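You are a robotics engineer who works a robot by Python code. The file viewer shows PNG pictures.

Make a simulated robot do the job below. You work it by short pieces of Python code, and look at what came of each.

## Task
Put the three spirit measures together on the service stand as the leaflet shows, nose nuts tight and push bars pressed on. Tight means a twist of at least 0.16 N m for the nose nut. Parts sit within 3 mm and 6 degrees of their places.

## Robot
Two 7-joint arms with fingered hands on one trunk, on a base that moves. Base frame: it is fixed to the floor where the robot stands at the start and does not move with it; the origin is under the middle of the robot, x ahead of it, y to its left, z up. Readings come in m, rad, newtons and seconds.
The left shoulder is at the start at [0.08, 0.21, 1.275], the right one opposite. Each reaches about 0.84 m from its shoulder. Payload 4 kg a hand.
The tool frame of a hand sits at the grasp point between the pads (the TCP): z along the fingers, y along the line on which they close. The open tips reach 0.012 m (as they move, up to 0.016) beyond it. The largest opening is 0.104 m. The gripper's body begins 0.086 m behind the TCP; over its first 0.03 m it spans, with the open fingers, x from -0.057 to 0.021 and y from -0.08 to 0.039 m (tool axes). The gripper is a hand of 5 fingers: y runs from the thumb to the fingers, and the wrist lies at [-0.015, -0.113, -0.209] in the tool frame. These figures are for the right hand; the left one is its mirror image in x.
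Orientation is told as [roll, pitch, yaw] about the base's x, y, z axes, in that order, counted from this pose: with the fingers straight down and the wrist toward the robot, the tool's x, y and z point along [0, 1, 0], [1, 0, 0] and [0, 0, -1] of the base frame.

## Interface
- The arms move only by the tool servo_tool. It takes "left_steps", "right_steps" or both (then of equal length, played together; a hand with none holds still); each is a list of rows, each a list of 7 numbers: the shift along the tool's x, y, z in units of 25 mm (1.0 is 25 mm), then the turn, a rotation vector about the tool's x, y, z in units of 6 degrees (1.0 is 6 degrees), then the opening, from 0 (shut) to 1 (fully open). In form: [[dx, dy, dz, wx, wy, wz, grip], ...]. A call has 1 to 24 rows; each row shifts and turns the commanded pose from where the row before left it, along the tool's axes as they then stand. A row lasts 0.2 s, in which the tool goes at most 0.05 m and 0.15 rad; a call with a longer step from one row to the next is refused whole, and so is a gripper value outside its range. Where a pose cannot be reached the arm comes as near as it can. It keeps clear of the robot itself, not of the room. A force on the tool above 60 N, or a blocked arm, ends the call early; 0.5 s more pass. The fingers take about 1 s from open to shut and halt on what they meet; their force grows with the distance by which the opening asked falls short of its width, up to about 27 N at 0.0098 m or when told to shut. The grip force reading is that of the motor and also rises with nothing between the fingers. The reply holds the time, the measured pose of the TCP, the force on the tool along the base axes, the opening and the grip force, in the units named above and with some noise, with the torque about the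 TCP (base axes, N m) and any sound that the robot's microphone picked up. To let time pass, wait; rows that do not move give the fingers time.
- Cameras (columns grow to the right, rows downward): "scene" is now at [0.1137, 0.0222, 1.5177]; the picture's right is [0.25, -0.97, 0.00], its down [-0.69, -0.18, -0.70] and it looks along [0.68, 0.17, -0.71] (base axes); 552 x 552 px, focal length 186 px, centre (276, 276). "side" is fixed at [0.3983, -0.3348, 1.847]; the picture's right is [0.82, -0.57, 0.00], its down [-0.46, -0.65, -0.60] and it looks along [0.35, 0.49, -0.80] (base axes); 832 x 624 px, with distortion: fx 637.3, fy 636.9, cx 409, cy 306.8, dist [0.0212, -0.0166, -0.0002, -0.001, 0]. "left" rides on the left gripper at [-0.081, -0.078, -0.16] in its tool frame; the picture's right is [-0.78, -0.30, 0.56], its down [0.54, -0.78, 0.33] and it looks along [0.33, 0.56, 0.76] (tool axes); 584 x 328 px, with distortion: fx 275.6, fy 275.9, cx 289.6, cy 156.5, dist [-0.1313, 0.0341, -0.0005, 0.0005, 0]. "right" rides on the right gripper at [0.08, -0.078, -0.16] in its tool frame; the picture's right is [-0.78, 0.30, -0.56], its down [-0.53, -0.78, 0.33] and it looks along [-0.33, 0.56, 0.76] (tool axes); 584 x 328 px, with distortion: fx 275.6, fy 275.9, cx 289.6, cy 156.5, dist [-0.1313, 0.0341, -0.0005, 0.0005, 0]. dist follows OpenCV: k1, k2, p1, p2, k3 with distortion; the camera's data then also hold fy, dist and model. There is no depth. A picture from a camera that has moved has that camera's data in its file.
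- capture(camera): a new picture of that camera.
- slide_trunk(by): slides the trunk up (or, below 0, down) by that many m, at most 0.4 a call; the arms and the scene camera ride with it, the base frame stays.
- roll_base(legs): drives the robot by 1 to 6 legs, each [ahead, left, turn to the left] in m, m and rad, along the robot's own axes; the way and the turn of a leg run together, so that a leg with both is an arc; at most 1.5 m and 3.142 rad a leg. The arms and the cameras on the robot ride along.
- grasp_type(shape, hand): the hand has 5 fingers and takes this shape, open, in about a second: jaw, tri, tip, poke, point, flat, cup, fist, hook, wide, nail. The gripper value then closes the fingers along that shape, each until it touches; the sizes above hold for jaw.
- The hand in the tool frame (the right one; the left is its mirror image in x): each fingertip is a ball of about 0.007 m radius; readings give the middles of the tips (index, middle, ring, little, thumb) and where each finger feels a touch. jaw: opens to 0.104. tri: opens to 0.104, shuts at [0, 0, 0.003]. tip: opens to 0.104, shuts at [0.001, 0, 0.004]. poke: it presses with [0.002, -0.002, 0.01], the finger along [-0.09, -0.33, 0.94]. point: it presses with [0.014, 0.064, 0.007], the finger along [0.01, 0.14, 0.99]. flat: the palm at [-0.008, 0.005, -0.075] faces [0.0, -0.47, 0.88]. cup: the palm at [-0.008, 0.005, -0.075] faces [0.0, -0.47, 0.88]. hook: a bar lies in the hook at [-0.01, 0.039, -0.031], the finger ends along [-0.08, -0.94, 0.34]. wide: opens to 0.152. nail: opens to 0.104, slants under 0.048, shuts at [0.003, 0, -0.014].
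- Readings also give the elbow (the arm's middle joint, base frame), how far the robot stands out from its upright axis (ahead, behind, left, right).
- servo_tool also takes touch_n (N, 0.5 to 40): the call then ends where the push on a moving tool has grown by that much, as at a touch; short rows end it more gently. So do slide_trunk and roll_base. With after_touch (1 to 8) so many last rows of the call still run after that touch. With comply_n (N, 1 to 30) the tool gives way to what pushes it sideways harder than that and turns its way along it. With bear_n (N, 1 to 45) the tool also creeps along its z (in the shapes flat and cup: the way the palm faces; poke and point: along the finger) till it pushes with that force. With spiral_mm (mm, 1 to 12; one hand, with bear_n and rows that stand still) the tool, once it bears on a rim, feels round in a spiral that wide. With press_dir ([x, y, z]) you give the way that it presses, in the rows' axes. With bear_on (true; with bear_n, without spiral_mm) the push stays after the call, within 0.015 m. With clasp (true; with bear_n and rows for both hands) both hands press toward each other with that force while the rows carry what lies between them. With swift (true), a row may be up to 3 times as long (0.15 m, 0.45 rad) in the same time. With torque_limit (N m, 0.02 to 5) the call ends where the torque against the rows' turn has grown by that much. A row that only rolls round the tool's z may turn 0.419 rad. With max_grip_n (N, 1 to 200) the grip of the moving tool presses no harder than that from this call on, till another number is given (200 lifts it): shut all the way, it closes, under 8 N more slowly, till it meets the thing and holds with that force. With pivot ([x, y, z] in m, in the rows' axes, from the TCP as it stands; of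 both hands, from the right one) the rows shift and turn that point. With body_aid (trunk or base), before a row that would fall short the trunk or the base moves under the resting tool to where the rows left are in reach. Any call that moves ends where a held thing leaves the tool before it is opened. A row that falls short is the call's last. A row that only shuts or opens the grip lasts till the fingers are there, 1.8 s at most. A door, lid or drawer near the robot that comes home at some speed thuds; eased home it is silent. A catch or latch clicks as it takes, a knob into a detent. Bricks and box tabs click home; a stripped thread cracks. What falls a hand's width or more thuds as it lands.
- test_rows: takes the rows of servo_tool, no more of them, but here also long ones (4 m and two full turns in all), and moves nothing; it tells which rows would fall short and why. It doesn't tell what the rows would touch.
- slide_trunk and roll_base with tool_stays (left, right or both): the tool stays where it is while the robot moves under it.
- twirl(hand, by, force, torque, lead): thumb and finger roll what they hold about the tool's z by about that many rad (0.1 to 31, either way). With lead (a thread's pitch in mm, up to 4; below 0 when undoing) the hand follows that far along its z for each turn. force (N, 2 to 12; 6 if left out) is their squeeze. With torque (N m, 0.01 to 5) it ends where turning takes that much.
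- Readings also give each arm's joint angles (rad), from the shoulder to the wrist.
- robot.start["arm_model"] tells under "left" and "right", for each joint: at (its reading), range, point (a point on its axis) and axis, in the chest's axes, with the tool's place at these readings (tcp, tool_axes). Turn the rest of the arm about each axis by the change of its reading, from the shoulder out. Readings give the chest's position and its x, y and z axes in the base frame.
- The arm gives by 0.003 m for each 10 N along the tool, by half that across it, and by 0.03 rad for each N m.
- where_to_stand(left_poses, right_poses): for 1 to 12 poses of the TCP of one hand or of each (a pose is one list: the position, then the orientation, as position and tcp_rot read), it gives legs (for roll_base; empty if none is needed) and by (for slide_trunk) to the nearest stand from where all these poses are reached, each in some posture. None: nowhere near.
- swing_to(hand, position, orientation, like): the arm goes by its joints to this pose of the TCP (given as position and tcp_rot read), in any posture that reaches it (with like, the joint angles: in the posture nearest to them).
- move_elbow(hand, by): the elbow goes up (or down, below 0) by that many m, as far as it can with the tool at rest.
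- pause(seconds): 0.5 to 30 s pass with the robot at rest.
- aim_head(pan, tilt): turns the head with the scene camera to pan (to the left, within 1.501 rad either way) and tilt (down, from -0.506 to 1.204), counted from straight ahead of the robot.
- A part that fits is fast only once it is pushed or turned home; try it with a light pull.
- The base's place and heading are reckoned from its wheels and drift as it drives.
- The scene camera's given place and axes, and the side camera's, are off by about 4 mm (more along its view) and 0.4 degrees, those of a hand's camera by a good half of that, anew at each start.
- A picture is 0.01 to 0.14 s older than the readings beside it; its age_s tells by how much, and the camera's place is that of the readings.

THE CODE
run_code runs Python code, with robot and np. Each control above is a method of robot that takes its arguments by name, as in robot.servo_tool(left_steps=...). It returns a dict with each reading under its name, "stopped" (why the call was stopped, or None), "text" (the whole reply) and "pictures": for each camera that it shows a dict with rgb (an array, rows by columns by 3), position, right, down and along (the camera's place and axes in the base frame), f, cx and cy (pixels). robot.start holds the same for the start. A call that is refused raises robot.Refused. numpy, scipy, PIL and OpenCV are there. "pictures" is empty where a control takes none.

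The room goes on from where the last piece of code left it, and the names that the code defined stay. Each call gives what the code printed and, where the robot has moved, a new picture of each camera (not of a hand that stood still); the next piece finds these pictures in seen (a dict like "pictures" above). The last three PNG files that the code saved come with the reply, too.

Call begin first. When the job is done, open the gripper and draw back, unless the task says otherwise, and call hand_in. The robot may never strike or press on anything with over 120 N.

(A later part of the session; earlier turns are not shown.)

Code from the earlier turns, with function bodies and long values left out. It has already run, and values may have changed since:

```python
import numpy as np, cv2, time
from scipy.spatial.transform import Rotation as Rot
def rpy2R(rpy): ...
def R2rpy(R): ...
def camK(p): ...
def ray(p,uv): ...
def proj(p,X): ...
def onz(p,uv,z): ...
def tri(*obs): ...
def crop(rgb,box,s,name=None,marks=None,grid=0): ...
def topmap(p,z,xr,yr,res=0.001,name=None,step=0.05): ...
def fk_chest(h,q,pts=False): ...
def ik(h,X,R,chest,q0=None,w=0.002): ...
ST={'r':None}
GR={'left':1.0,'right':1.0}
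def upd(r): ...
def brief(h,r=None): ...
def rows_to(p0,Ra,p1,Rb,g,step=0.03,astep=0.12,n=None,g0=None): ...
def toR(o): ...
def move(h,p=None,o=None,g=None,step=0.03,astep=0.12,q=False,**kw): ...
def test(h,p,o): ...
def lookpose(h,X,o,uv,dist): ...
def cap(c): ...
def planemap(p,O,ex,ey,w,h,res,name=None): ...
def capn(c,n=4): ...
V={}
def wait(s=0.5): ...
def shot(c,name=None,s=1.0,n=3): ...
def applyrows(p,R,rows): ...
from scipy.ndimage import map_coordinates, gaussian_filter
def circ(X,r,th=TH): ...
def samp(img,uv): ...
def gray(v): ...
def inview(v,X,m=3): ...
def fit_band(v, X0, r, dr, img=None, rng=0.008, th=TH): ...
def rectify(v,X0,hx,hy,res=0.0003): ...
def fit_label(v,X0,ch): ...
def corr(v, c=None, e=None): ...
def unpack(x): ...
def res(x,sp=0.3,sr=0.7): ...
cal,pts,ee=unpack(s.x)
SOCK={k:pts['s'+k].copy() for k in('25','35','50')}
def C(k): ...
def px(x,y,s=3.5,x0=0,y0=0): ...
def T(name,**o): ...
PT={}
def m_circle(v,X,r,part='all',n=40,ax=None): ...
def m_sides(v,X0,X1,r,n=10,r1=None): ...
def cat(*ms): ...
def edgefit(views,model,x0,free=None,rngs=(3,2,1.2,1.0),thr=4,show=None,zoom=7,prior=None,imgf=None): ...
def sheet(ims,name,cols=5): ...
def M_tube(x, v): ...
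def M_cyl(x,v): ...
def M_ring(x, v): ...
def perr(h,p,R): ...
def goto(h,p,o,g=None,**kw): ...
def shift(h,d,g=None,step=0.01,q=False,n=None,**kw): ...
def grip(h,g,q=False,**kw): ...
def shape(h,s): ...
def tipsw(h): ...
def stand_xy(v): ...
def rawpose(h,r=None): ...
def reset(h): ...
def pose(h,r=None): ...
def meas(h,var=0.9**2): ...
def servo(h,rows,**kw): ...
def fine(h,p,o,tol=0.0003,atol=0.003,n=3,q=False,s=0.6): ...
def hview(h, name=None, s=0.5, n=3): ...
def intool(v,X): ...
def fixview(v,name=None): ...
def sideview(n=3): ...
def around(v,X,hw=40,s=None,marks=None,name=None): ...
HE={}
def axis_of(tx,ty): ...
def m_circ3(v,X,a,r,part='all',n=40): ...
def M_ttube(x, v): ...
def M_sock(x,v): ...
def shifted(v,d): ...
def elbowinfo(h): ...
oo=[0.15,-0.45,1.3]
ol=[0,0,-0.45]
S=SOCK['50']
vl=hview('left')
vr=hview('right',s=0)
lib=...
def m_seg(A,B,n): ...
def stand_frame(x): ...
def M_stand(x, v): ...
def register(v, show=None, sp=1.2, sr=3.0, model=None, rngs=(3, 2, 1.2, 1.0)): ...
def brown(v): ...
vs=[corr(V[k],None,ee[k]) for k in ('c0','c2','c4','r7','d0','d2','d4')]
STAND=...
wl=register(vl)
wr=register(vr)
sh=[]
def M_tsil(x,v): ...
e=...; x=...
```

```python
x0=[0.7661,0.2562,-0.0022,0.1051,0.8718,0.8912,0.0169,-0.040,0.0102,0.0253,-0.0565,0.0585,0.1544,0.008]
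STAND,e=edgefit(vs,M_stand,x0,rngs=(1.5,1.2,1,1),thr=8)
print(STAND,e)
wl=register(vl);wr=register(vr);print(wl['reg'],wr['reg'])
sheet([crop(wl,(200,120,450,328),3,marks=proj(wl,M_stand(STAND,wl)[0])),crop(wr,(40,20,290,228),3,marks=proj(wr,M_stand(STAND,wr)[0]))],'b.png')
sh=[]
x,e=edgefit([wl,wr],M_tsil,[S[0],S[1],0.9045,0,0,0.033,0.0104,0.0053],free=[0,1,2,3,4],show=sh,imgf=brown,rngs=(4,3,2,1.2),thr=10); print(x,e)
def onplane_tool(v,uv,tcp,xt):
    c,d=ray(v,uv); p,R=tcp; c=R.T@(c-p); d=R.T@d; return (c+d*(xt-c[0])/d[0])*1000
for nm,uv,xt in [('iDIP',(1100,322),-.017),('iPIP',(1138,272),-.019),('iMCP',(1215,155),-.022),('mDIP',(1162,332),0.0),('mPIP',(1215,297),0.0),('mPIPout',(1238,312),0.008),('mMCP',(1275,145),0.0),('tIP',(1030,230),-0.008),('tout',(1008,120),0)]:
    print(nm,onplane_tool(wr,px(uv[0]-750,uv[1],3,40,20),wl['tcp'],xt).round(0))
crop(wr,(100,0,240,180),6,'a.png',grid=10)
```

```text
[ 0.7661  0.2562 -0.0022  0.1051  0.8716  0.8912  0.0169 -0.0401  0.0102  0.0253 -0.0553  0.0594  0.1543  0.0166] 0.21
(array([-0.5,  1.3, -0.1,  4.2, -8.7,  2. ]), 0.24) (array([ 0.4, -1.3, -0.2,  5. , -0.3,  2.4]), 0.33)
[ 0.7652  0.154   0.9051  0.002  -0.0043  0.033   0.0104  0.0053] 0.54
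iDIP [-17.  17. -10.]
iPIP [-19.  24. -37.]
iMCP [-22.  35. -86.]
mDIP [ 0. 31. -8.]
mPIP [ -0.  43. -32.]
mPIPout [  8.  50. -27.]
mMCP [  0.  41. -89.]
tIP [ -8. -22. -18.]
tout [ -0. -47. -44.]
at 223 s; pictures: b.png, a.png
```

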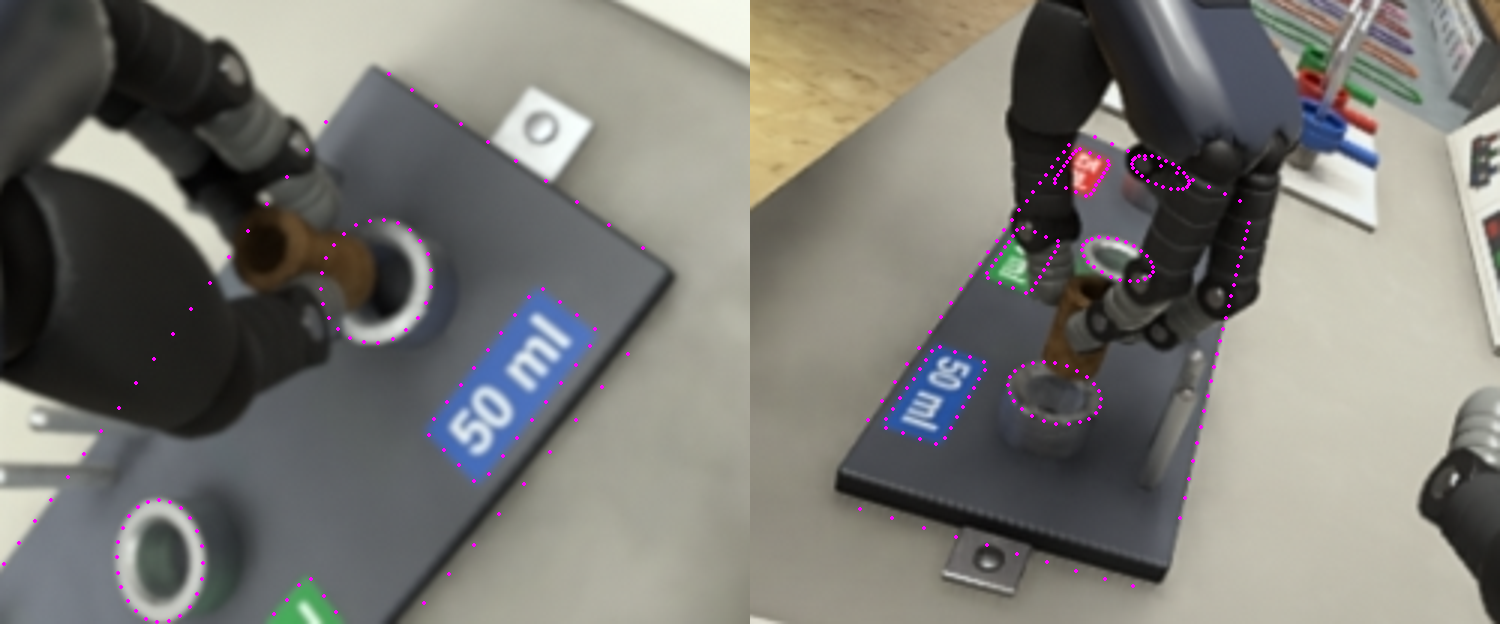

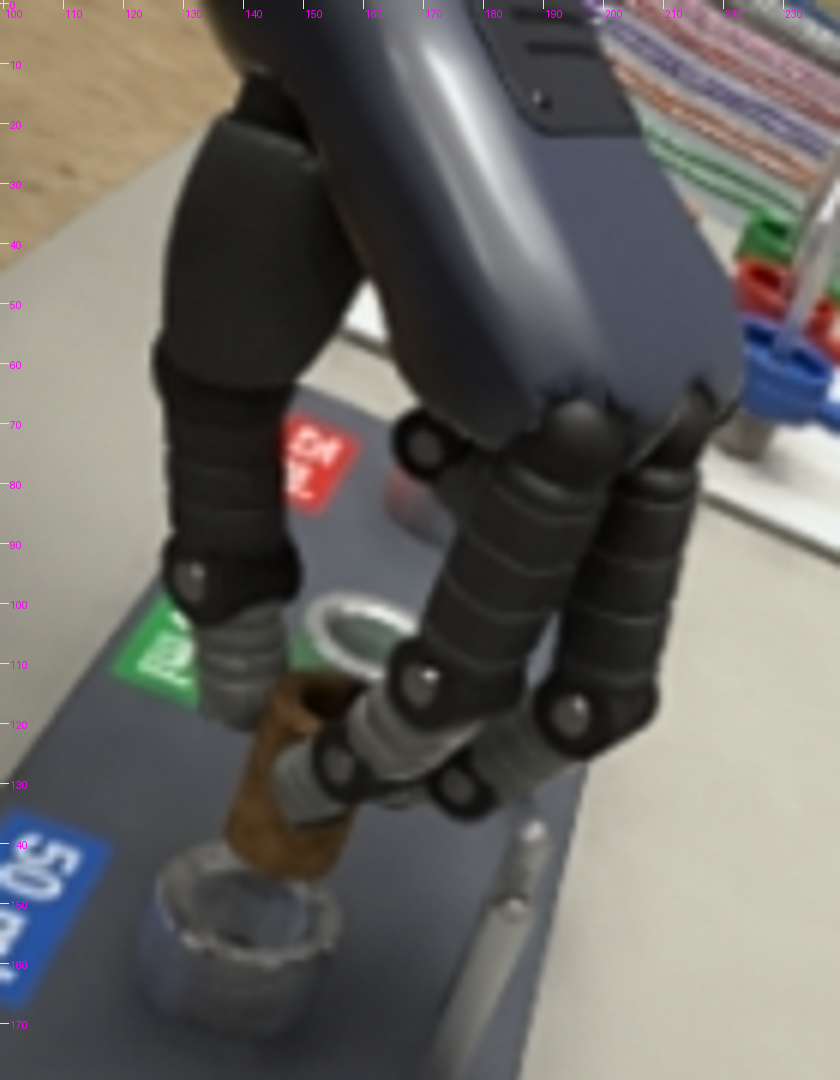

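```python
STAND,e=edgefit(vs,M_stand,[*STAND[:13],0.007],free=list(range(13)),rngs=(1.2,1,1),thr=8); print(STAND,e)
lib=r'''
def M_tsil(x,v):
    b=np.array(x[:3]);a=axis_of(x[3]*10,x[4]*10);t=b+a*x[5]
    return cat(m_circ3(v,t,a,x[6],'back'),m_sides(v,b,t,x[6],n=14),m_circ3(v,b,a,x[6],'front'))
def align(h,B,a,Tg,up=np.array([0,0,1.]),gain=1.0,**kw):
    p,R=pose(h); ax=np.cross(a,up); Rc=Rot.from_rotvec(gain*ax/max(np.linalg.norm(ax),1e-9)*np.arcsin(min(1,np.linalg.norm(ax)))).as_matrix()
    return move(h,np.array(Tg)+Rc@(p-np.array(B)),Rc@R,q=True,**kw)
def both(s=0.6):
    vl=register(hview('left',s=s)); vr=register(hview('right',s=0)); return vl,vr
def see_cork(guess=None,sh=None):
    wl,wr=both(); p,R=pose('left')
    b=p+R@[0,0,0.030] if guess is None else guess; a=-R[:,2]
    x,e=edgefit([wl,wr],M_tsil,[*b,a[0]/10,a[1]/10,0.033,0.0104,0.0053],free=[0,1,2,3,4],show=sh,imgf=brown,rngs=(5,3,2,1.2),thr=10)
    print('cork',x[:3],'tilt deg',np.degrees(x[3:5]*10).round(1),e,'reg',wl['reg'],wr['reg'])
    return x[:3],axis_of(x[3]*10,x[4]*10)
'''
open('lib0.py','a').write(lib); exec(lib)
move('left',[S[0],S[1],0.935],[0,0,-1.0],q=True)
sh=[]
B,a=see_cork(sh=sh)
Tg=S+[0,0,0.006]
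align('left',B,a,Tg)
B,a=see_cork(Tg,sh=sh); print((B-Tg)*1000)
sheet(sh,'a.png'); elbowinfo('left')
```

```text
[ 0.7661  0.2562 -0.0022  0.1051  0.8715  0.8912  0.0169 -0.0401  0.0102  0.0253 -0.0555  0.0594  0.1543  0.007 ] 0.23
cork [0.7638 0.153  0.9045] tilt deg [-2.6 -4.2] 0.34 reg (array([-2.1,  0.5, -0.3,  0.2, -0.6, -0.2]), 0.18) (array([ 0.6, -1.6,  0.3,  0.9,  1.4,  2.6]), 0.3)
cork [0.7642 0.1523 0.8986] tilt deg [-0.7 -1.1] 0.43 reg (array([-0.9,  0.5,  0.2,  1.2, -1.6, -1.5]), 0.17) (array([ 1. ,  2.1,  0.8, -1.8, -0.4,  6.1]), 0.39)
[0.3926 1.2689 1.7754]
left elbow [0.601, 0.5395, 1.1806] q [0.227, 1.257, -1.684, 1.269, 1.307, -0.686, 0.105]
at 228 s; pictures: scene, left, side, a.png
```

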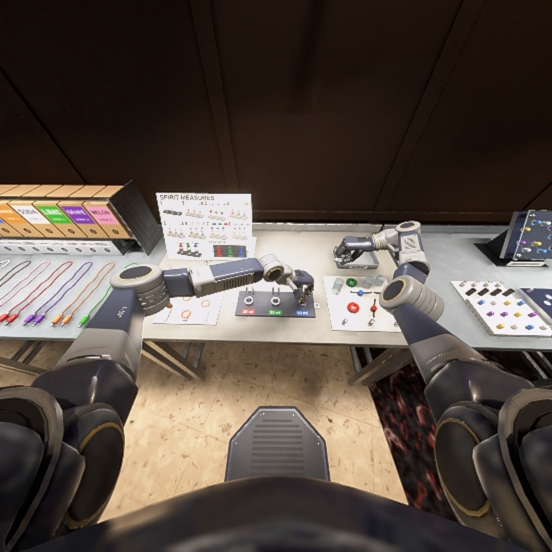

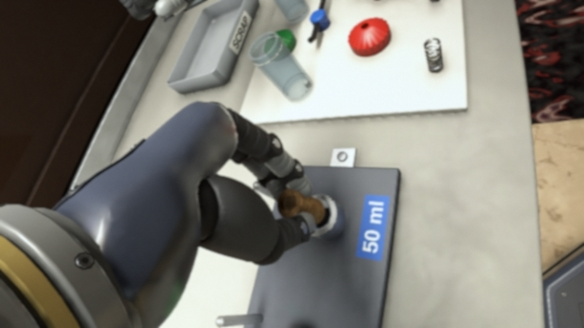

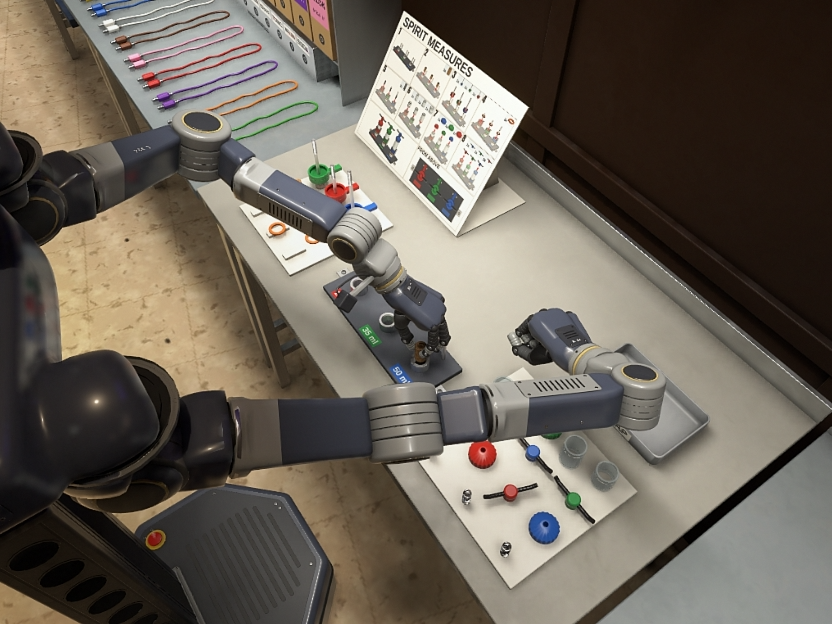

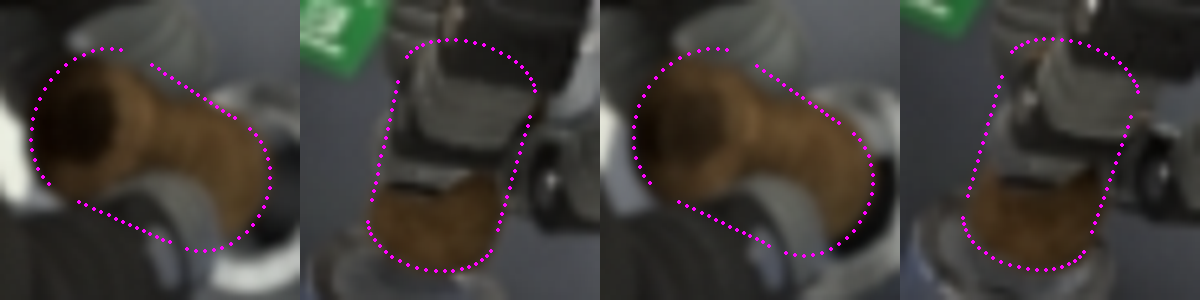

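```python
shift('left',[-0.0004,-0.001,0],q=True)
z0=pose('left')[0][2]; print(z0)
r=shift('left',[0,0,-0.024],step=0.001,touch_n=3)
print('down',(z0-pose('left')[0][2])*1000)
wl,wr=both()
brief('left')
sheet([around(wl,S+[0,0,0.01],45),around(wr,S+[0,0,0.01],45)],'a.png')
```

```text
0.9270596070197673
left t 230.7 p [0.7622, 0.1519, 0.9208] rot [-0.078, -0.037, -0.999] F [-1.4, 0.4, 1.0] T [0.04, 0.03, 0.07] w 0.0112 gf 11.8 stop stopped in row 10 (left hand): the force on the tool changed by as much as was asked; the commanded pose now lies on the row's line, as far along as the tool got
    left joints allow a turn about the tool's z of: [1.222, -2.443] | stopped in row 10 (left hand): the force on the tool changed by as much as was asked; the commanded pose now lies on the row's line, as far along as the tool got | left_touch: [[-0.0058, 0.0081, 0.0041], [0.0067, 0.011, 0.004], -, -, [0.0001, -0.0078, 0.0031]]
down 6.259607019767355
left t 231.3 p [0.7636, 0.1521, 0.92] rot [-0.077, -0.037, -0.996] F [-0.4, 0.3, 1.3] T [0.02, 0.02, 0.01] w 0.0117 gf 8.0 stop None
    left_mean force: [0.13, 0.66, 1.08] | left_touch: [[-0.0072, 0.007, 0.0037], [0.006, 0.0118, 0.0043], -, -, [0.0005, -0.0079, 0.0032]]
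at 231 s; pictures: scene, left, side, a.png
```

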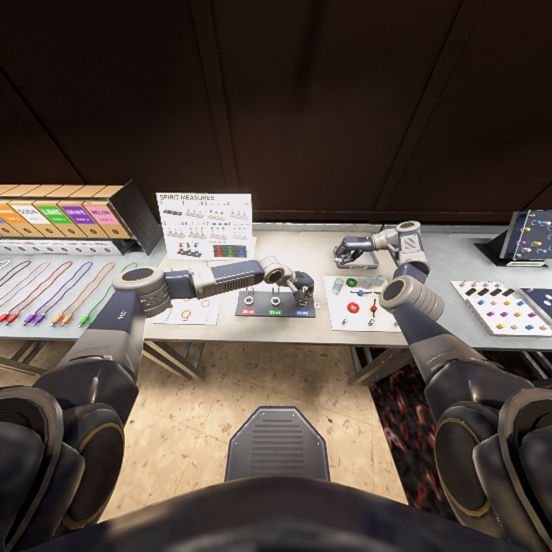

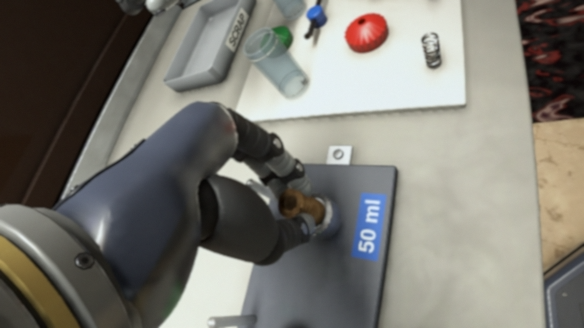

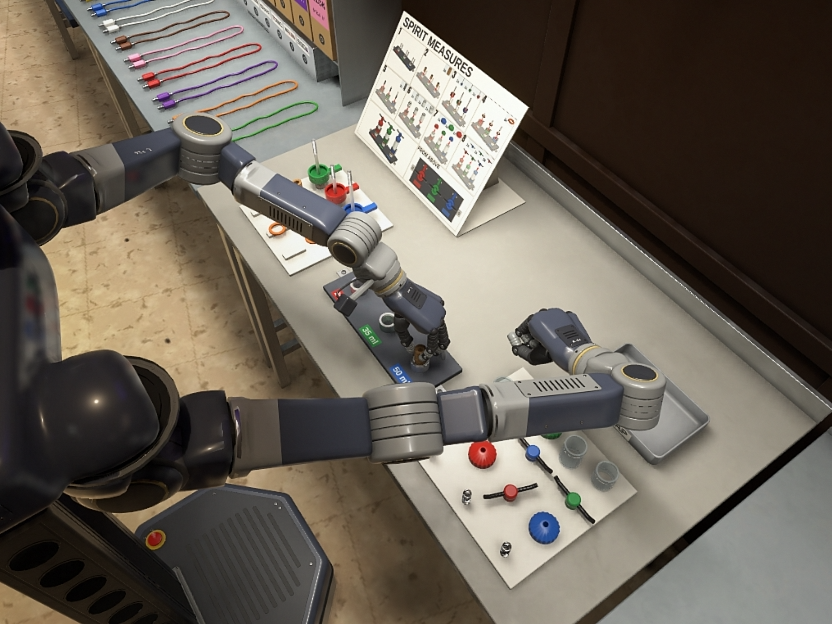

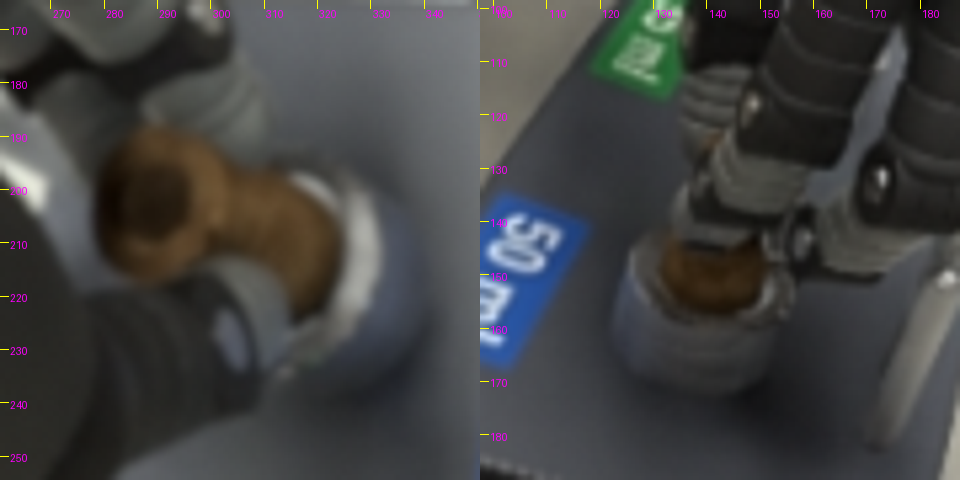

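```python
lib=r'''
def mforce(h):
    r=ST['r']
    for l in r['text'].split('\n'):
        if l.startswith(h+'_mean force'): return np.array(eval(l.split(':')[1]))
    return np.array(r[h+'_ft_force'])
def creep(h,d,n,fmax,s=0.5,flat=None):
    for i in range(n):
        p,R=pose(h); r=servo(h,[[*(R.T@np.array(d)/0.025),0,0,0,GR[h]]]); wait(s); F=mforce(h)
        print(i,'raw',rawpose(h)[0],'F',F,'T',ST['r'][h+'_wrist_torque'],'w',ST['r'][h+'_grip_width'], [l for l in r['text'].split('\n') if 'sound' in l or 'hear' in l], r['stopped'] or '')
        if np.linalg.norm(F)>fmax or r['stopped']: break
'''
open('lib0.py','a').write(lib); exec(lib)
creep('left',[0,0,-0.001],8,6)
wl,wr=both()
sheet([around(wl,S+[0,0,0.01],45),around(wr,S+[0,0,0.01],45)],'a.png')
```

```text
0 raw [0.7636 0.1517 0.92  ] F [0.11 1.06 1.79] T [0.02, 0.01, 0.01] w 0.0123 [] 
1 raw [0.7639 0.1517 0.9195] F [-0.76  2.1   3.32] T [0.01, 0.02, -0.04] w 0.0126 [] 
2 raw [0.7627 0.1508 0.9188] F [-1.02  2.64  4.84] T [0.03, 0.0, -0.03] w 0.0137 [] 
3 raw [0.7628 0.1509 0.9185] F [-1.26  2.51  5.19] T [0.06, 0.01, 0.0] w 0.0138 [] 
4 raw [0.7628 0.151  0.9184] F [-1.23  3.23  5.38] T [0.03, 0.0, 0.0] w 0.0139 []
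at 237 s; pictures: scene, side, a.png
```

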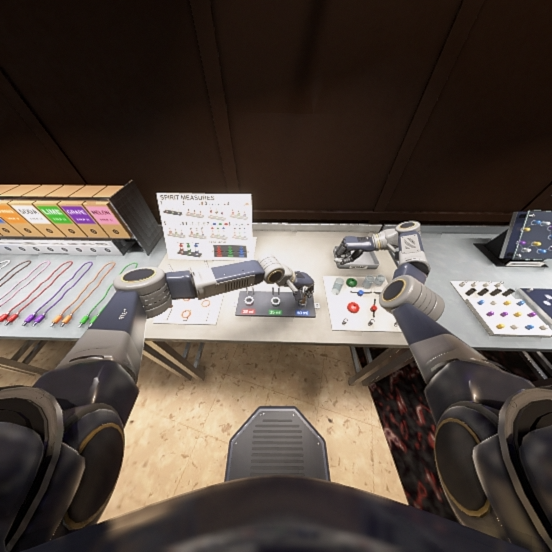

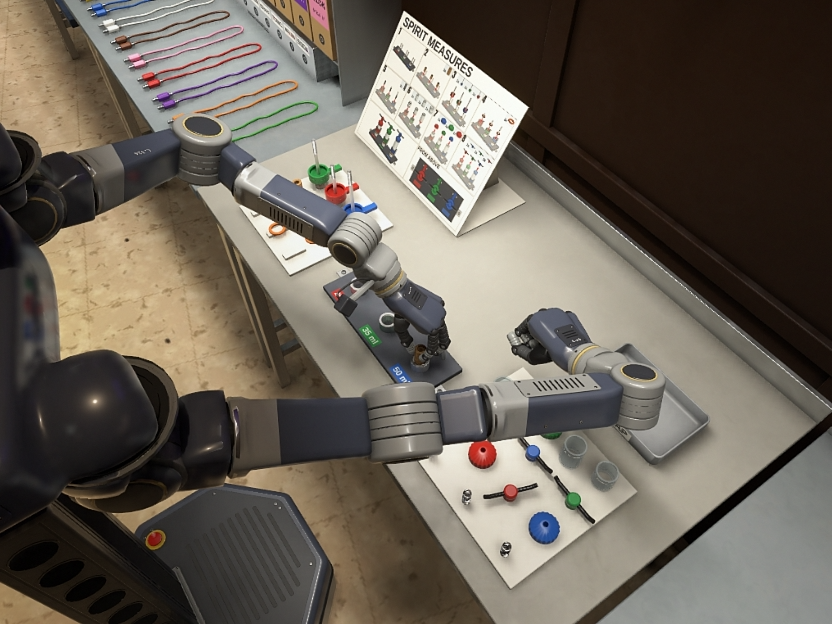

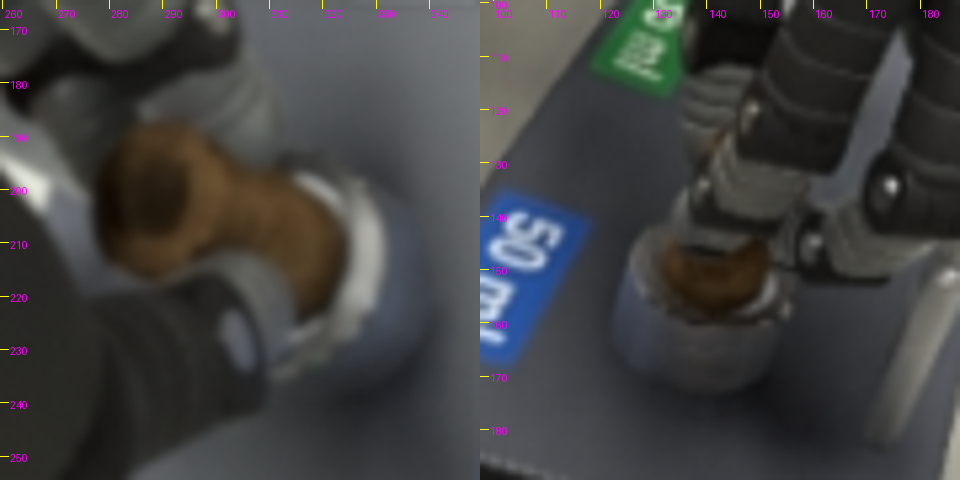

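```python
shift('left',[0,0,0.004],q=True)
wl,wr=both(); brief('left'); print(mforce('left'))
p,R=pose('left')
x,e=edgefit([wl,wr],M_tsil,[S[0],S[1],0.890,0,0,0.033,0.0104,0.0053],free=[0,1,2,3,4],imgf=brown,rngs=(3,2,1.2),thr=10); print(x,e,(x[:3]-S)*1000,wl['reg'],wr['reg'])
ims=[]
for w in (wl,wr):
    w2=dict(w); w2['rgb']=(255*(w['rgb']/255.)**0.6).astype(np.uint8)
    ims.append(around(w2,S+[0,0,0.008],34,s=10))
    ims.append(around(w2,S+[0,0,0.008],34,s=10,marks=proj(w,np.vstack([M_tsil(x,w)[0],circ(S,0.0169),circ(S,0.0121)]))))
sheet(ims,'a.png',cols=2)
```

```text
left t 238.5 p [0.7641, 0.1514, 0.9202] rot [-0.077, -0.037, -0.998] F [-0.6, 1.2, 0.3] T [0.01, -0.03, -0.01] w 0.0127 gf 11.8 stop None
    left_mean force: [-0.45, 1.77, 0.79] | left_touch: [[-0.007, 0.0091, 0.0047], [0.0062, 0.0114, 0.0033], -, -, [-0.0003, -0.0083, 0.0033]]
[-0.45  1.77  0.79]
[ 0.7639  0.151   0.891   0.0001 -0.0042  0.033   0.0104  0.0053] 0.4 [0.0113 0.0152 0.1833] (array([-0. , -0.3, -0.3,  2.2, -1. , -0.7]), 0.17) (array([ 0.5, -1. ,  0.4,  1.8,  0.4,  3.2]), 0.31)
at 239 s; pictures: scene, side, a.png
```

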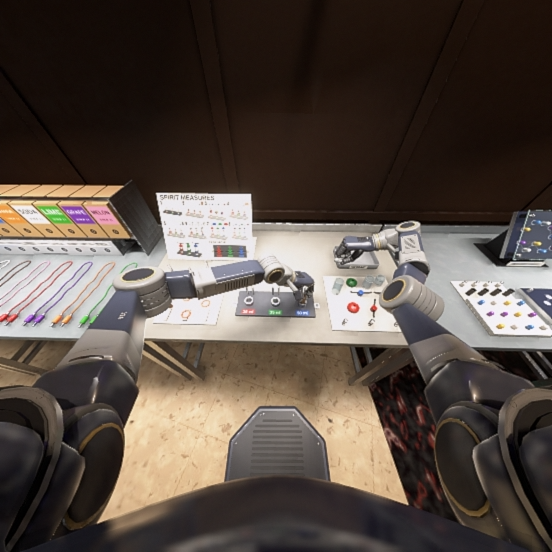

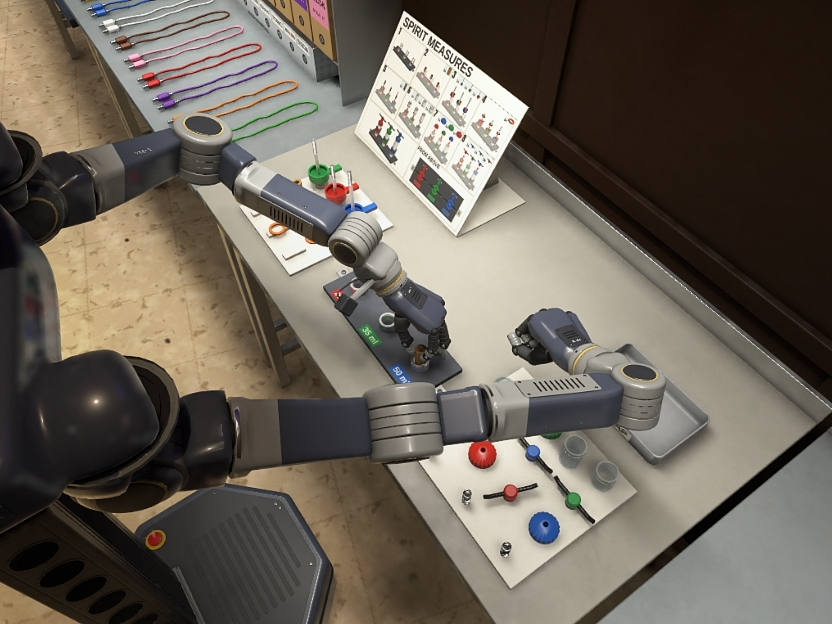

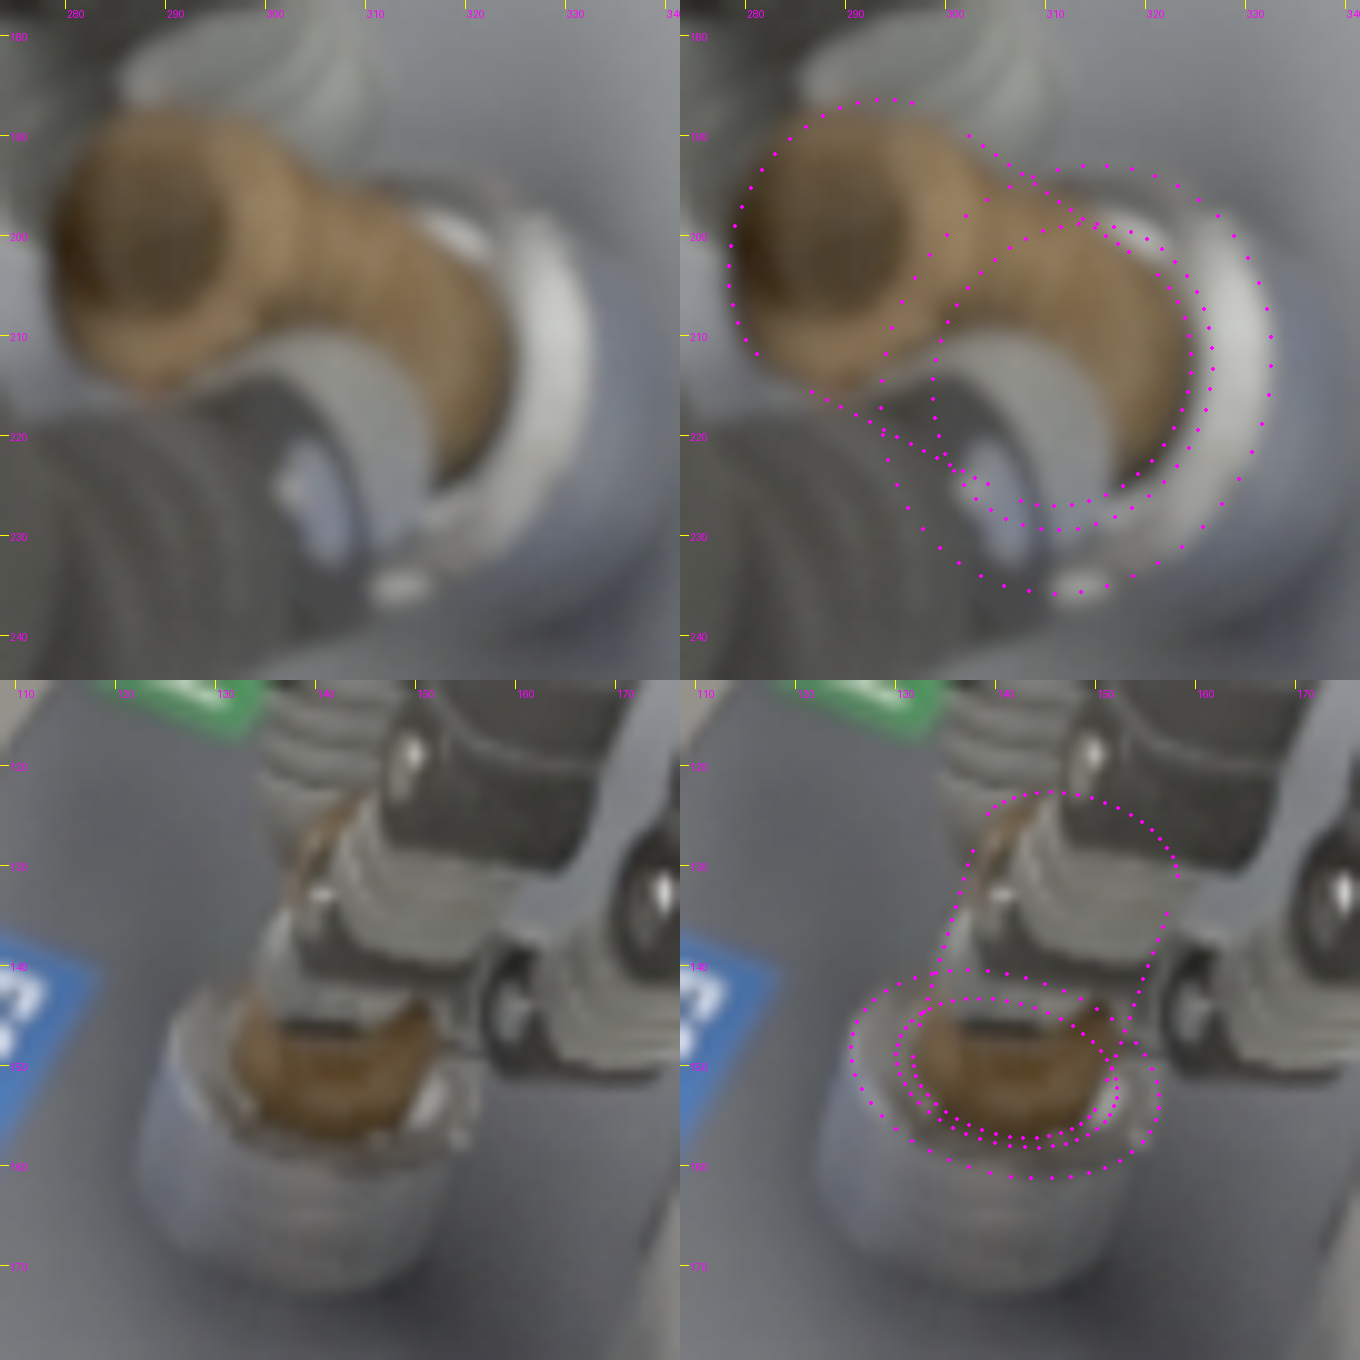

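```python
creep('left',[-0.0002,0.0007,0],2,6)
creep('left',[0,0,-0.001],10,9)
wl,wr=both()
sheet([around(wl,S+[0,0,0.01],45),around(wr,S+[0,0,0.01],45)],'a.png')
```

```text
0 raw [0.7631 0.1519 0.9194] F [-0.05  0.47  0.26] T [-0.01, 0.04, -0.03] w 0.0127 [] 
1 raw [0.7639 0.1527 0.9191] F [ 0.02 -0.21 -0.16] T [0.02, -0.04, -0.01] w 0.0126 [] 
0 raw [0.7632 0.1528 0.919 ] F [ 0.09 -0.03 -0.2 ] T [0.03, 0.01, 0.0] w 0.0123 [] 
1 raw [0.7628 0.1546 0.9183] F [ 0.2  -0.07 -0.18] T [0.02, 0.01, -0.01] w 0.0123 [] 
2 raw [0.7631 0.1531 0.9161] F [ 0.21  0.06 -0.16] T [-0.03, 0.02, 0.01] w 0.0124 [] 
3 raw [0.7631 0.1531 0.9161] F [ 0.08  0.34 -0.54] T [0.03, -0.02, 0.0] w 0.0124 [] 
4 raw [0.7641 0.1522 0.9152] F [ 0.03 -0.28  0.31] T [0.03, -0.03, -0.03] w 0.0124 [] 
5 raw [0.7638 0.1525 0.9127] F [-0.81  0.11  0.02] T [0.03, 0.0, 0.01] w 0.0124 [] 
6 raw [0.764  0.1533 0.9118] F [-0.99  0.4   0.64] T [0.02, 0.02, -0.02] w 0.0124 [] 
7 raw [0.7623 0.1521 0.9114] F [-1.23  0.7   0.53] T [-0.01, 0.06, 0.0] w 0.0124 [] 
8 raw [0.7622 0.1519 0.911 ] F [-1.89  1.16  1.16] T [-0.01, 0.01, -0.01] w 0.0124 [] 
9 raw [0.7638 0.1518 0.909 ] F [-1.76  1.83  0.81] T [0.06, 0.04, -0.01] w 0.0124 []
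at 251 s; pictures: scene, left, side, a.png
```

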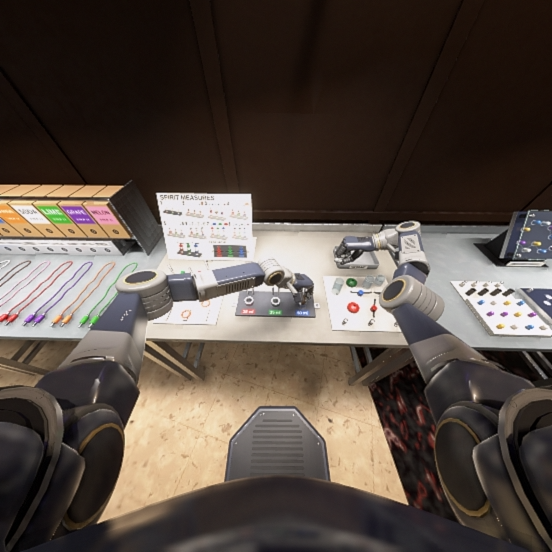

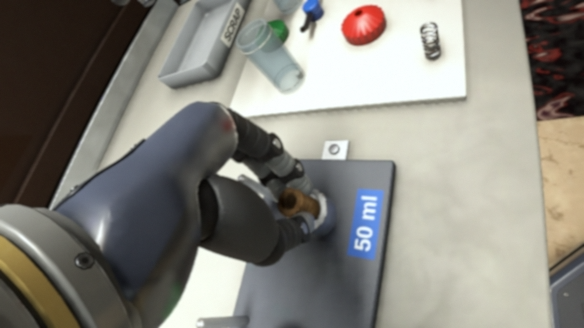

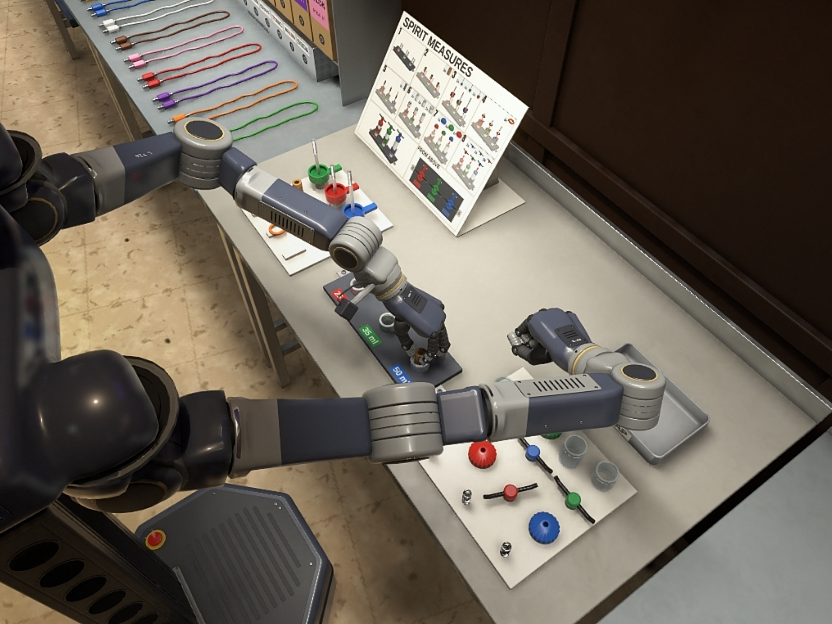

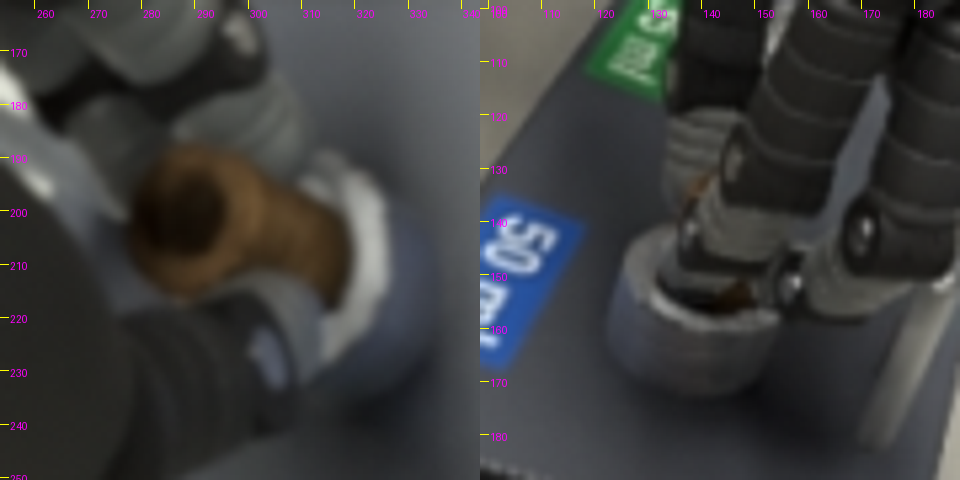

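```python
lib=r'''
def sounds(r): 
    return [l for l in r['text'].split('\n') if not l.startswith(('time','left_','right_','trunk','robot x','stands','chest','head','left joints','right joints','stopped'))]
def step(h,d,rv=None,g=None,**kw):
    p,R=pose(h); w=np.zeros(3) if rv is None else R.T@np.array(rv)/np.radians(6)
    r=servo(h,[[*(R.T@np.array(d)/0.025),*w,GR[h] if g is None else g]],**kw)
    s=sounds(r)
    if s: print('   >>',s)
    return r
def insert(h,depth,dz=0.0015,fz=3.0,k=0.00035,nmax=30,F0=np.zeros(3),q=False):
    done=0; high=0
    for i in range(nmax):
        wait(0.5); F=mforce(h)-F0
        if not q: print(i,'done %.1f'%(done*1000),'z %.4f'%rawpose(h)[0][2],'F',F.round(1))
        lat=F[:2]*k*(np.linalg.norm(F[:2])>0.55); lat*=min(1,0.0008/max(1e-9,np.linalg.norm(lat)))
        if F[2]>fz:
            high+=1
            if high>=3 or np.linalg.norm(F[:2])<0.8: return 'force',done
            d=0
        else:
            high=0
            if done>=depth-1e-6: return 'depth',done
            d=min(dz,depth-done)
        r=step(h,[lat[0],lat[1],-d]); done+=d
        if r['stopped']: print(r['stopped']); return 'stopped',done
    return 'n',done
'''
open('lib0.py','a').write(lib); exec(lib)
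print(insert('left',0.012)); brief('left')
wl,wr=both()
sheet([around(wl,S+[0,0,0.01],45),around(wr,S+[0,0,0.01],45)],'a.png')
```

```text
0 done 0.0 z 0.9090 F [-1.6  1.9  1. ]
1 done 1.5 z 0.9067 F [-1.1  0.5  0.3]
2 done 3.0 z 0.9060 F [0.2 0.5 0.3]
3 done 4.5 z 0.9046 F [-0.4  0.4 -0.1]
4 done 6.0 z 0.9039 F [ 0.4 -0.2  0.7]
5 done 7.5 z 0.9036 F [-0.5 -0.4  2.8]
6 done 9.0 z 0.9037 F [-0.7 -0.4  5. ]
7 done 9.0 z 0.9036 F [-1.   0.8  6.8]
8 done 9.0 z 0.9036 F [-1.8  0.7  7.4]
('force', 0.009)
left t 259.4 p [0.7612, 0.1526, 0.9036] rot [-0.075, -0.041, -0.999] F [-1.1, 0.2, 6.9] T [-0.02, -0.1, -0.03] w 0.0126 gf 11.5 stop None
    left_mean force: [-1.75, 0.7, 7.36] | left_touch: [[-0.0073, 0.0074, 0.0029], [0.0097, 0.0118, 0.0068], -, -, [0.0018, -0.0081, 0.0037]]
at 260 s; pictures: scene, left, side, a.png
```

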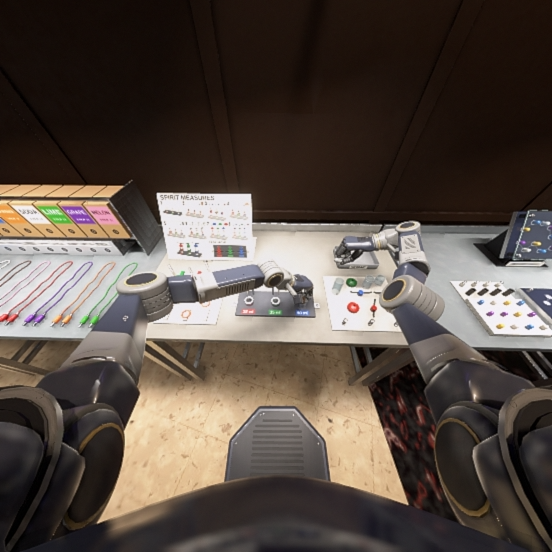

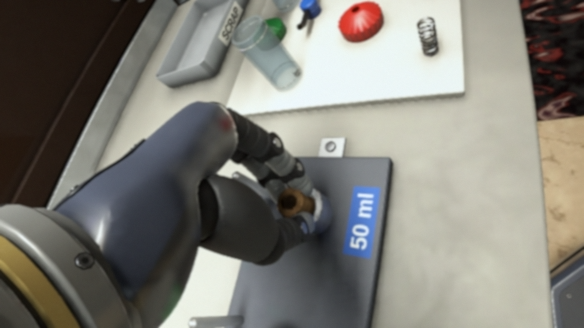

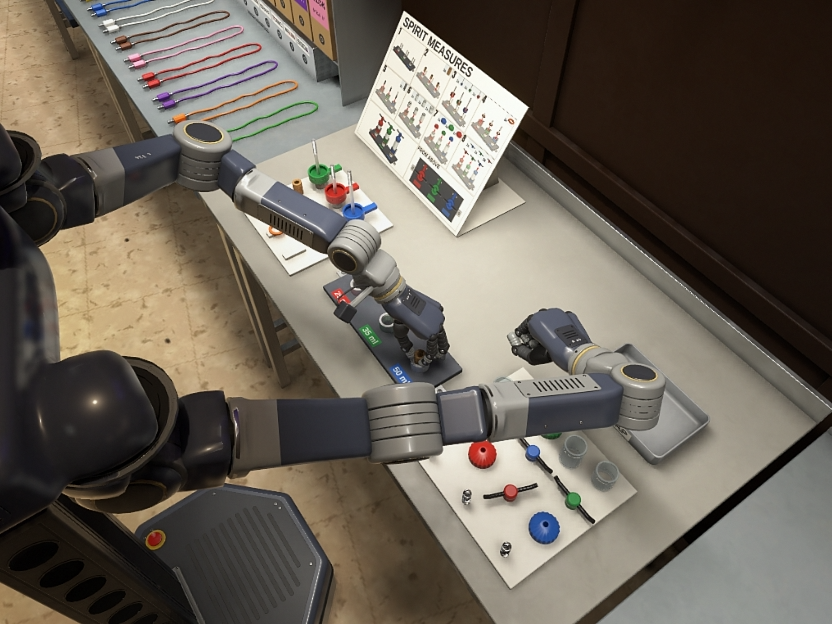

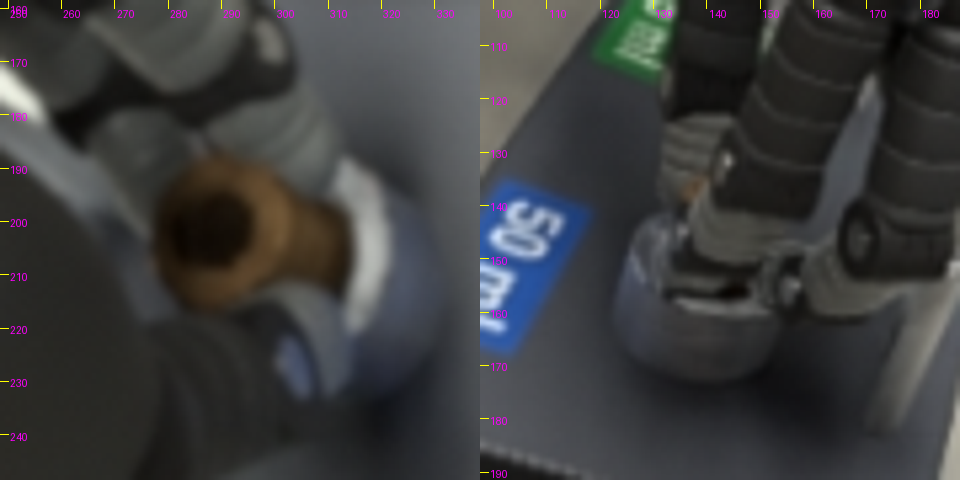

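```python
step('left',[0.0005,0,0.003]); wait(0.5); print(mforce('left'))
grip('left',0.27)
shift('left',[0,0,0.045],step=0.01,q=True)
wl,wr=both(); sh=[]
def M_tube_top(x,v):
    t=np.array([x[0],x[1],x[2]]);b=np.array([x[0],x[1],0.893])
    return cat(m_circle(v,t,x[3]),m_circle(v,t,x[4],n=24),m_sides(v,b,t,x[3],n=6))
x,e=edgefit([wl,wr],M_tube_top,[S[0],S[1],0.905,0.0104,0.0053],free=[0,1,2],show=sh); print(x,e)
sheet(sh,'a.png')
```

```text
[-0.53 -0.11  2.37]
left t 262.5 p [0.7622, 0.1522, 0.9034] rot [-0.076, -0.036, -1.0] F [0.3, -0.4, 0.8] T [0.04, 0.03, 0.0] w 0.028 gf 0.1 stop None
    left joints allow a turn about the tool's z of: [1.222, -2.443] | left_mean force: [-0.25, 0.07, 1.04]
   tips [[-9.4, 21.3, 3.8], [9.1, 20.4, 4.1], [25.5, -6.9, -56.0], [36.9, -8.1, -61.9], [0.0, -21.8, 3.0]]
[0.7637 0.1511 0.9053 0.0104 0.0053] 0.28
at 265 s; pictures: scene, left, side, a.png
```

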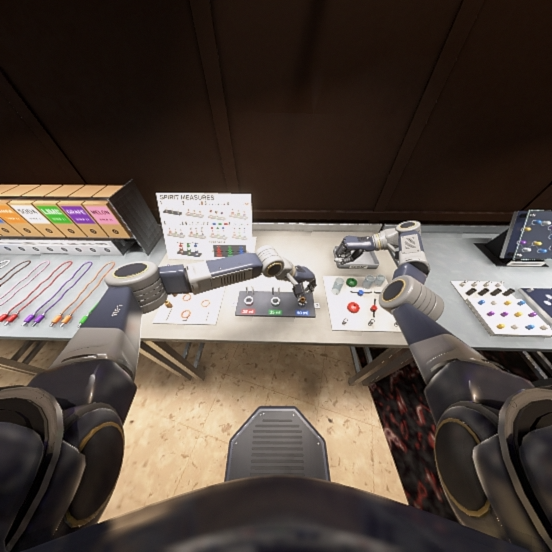

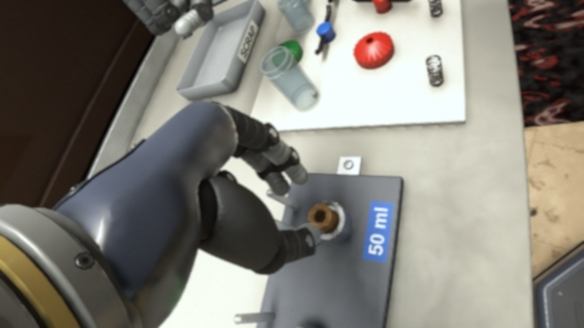

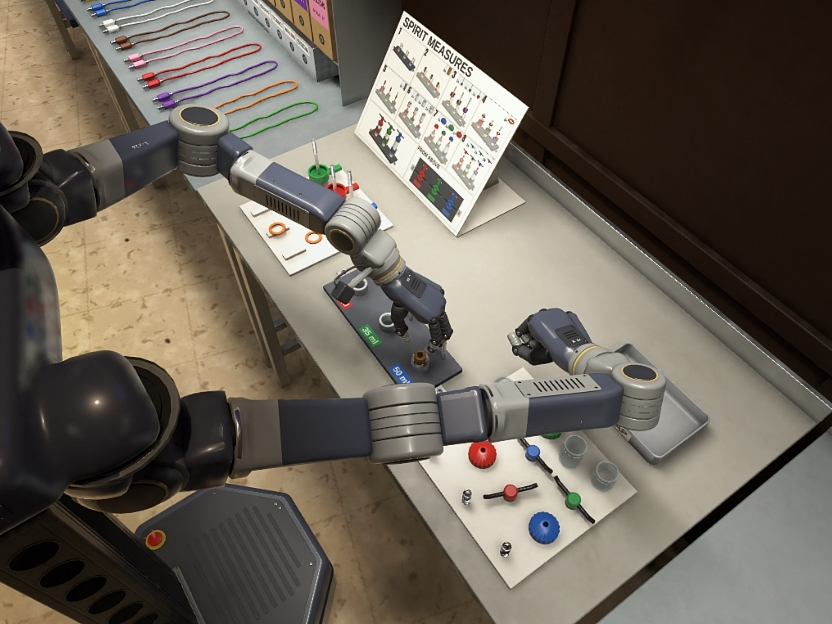

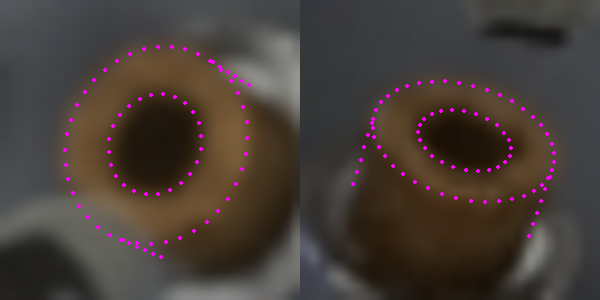

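```python
lib=r'''
def pick_cork(n,yaw,g=0.33,dz=0.0):
    X=PT[n+'f']; o=[0,0,yaw]; R=rpy2R(o)
    move('left',[X[0],X[1],1.0],o,g=g,q=True)
    goto('left',[X[0],X[1],0.935],o,step=0.02)
    v=hview('left'); sh=[]
    x,e=edgefit([v],M_tube,[*X[:2],0.9015,0.8685,0.0104,0.0053],free=[0,1],show=sh); print(n,(x-X)[:2]*1000,e)
    assert np.linalg.norm((x-X)[:2])<0.004
    tgt=np.array([x[0],x[1],0.8995+dz])+R@[0.0003,0.0003,0]
    r=move('left',tgt,o,step=0.005,touch_n=3,q=True)
    if r['stopped']: brief('left'); return sh
    v1=hview('left')
    grip('left',0.0,max_grip_n=9)
    shift('left',[0,0,0.03],step=0.006,q=True)
    v3=hview('left'); brief('left')
    return sh+[crop(v,(250,160,350,260),3) for v in(v1,v3)]
'''
open('lib0.py','a').write(lib); exec(lib)
shift('left',[0,0,0.05],step=0.025,q=True)
move('left',[0.73,0.55,1.0],[0,0,-0.7],q=True)
sh=pick_cork('cB',-0.7)
sheet(sh,'a.png')
```

```text
fine left 2 err mm [ 0.25  0.01 -0.02] mrad [-0.7  0.6  0. ] raw [ 1.1  0.1 -0.1] F [-0.5, 0.0, -0.2]
cB [1.4143 0.1876] 0.32
left t 278.9 p [0.7502, 0.6742, 0.8997] rot [0.003, 0.0, -0.7] F [-0.1, 0.1, -0.6] T [-0.03, 0.0, 0.0] w 0.014 gf 8.9 stop None
    left joints allow a turn about the tool's z of: [1.222, -0.524] | left_mean force: [-0.33, 0.11, 0.19] | left_touch: [[-0.0068, 0.0093, 0.0022], [0.0046, 0.0098, 0.004], -, -, [-0.0001, -0.0083, 0.0028]]
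   tips [[-8.9, 13.0, 3.7], [7.1, 14.2, 3.6], [25.8, -7.0, -60.7], [36.0, -7.0, -66.6], [0.3, -14.1, 3.0]]
left t 281.6 p [0.7524, 0.6763, 0.9283] rot [0.003, 0.0, -0.7] F [-0.5, -0.4, -0.7] T [-0.02, 0.01, 0.02] w 0.0143 gf 9.1 stop None
    left_mean force: [0.19, 0.21, 0.29] | left_touch: [[-0.0057, 0.0096, 0.0045], [0.0048, 0.0102, 0.0038], -, -, [-0.0004, -0.0096, 0.003]]
at 282 s; pictures: scene, left, side, a.png
```

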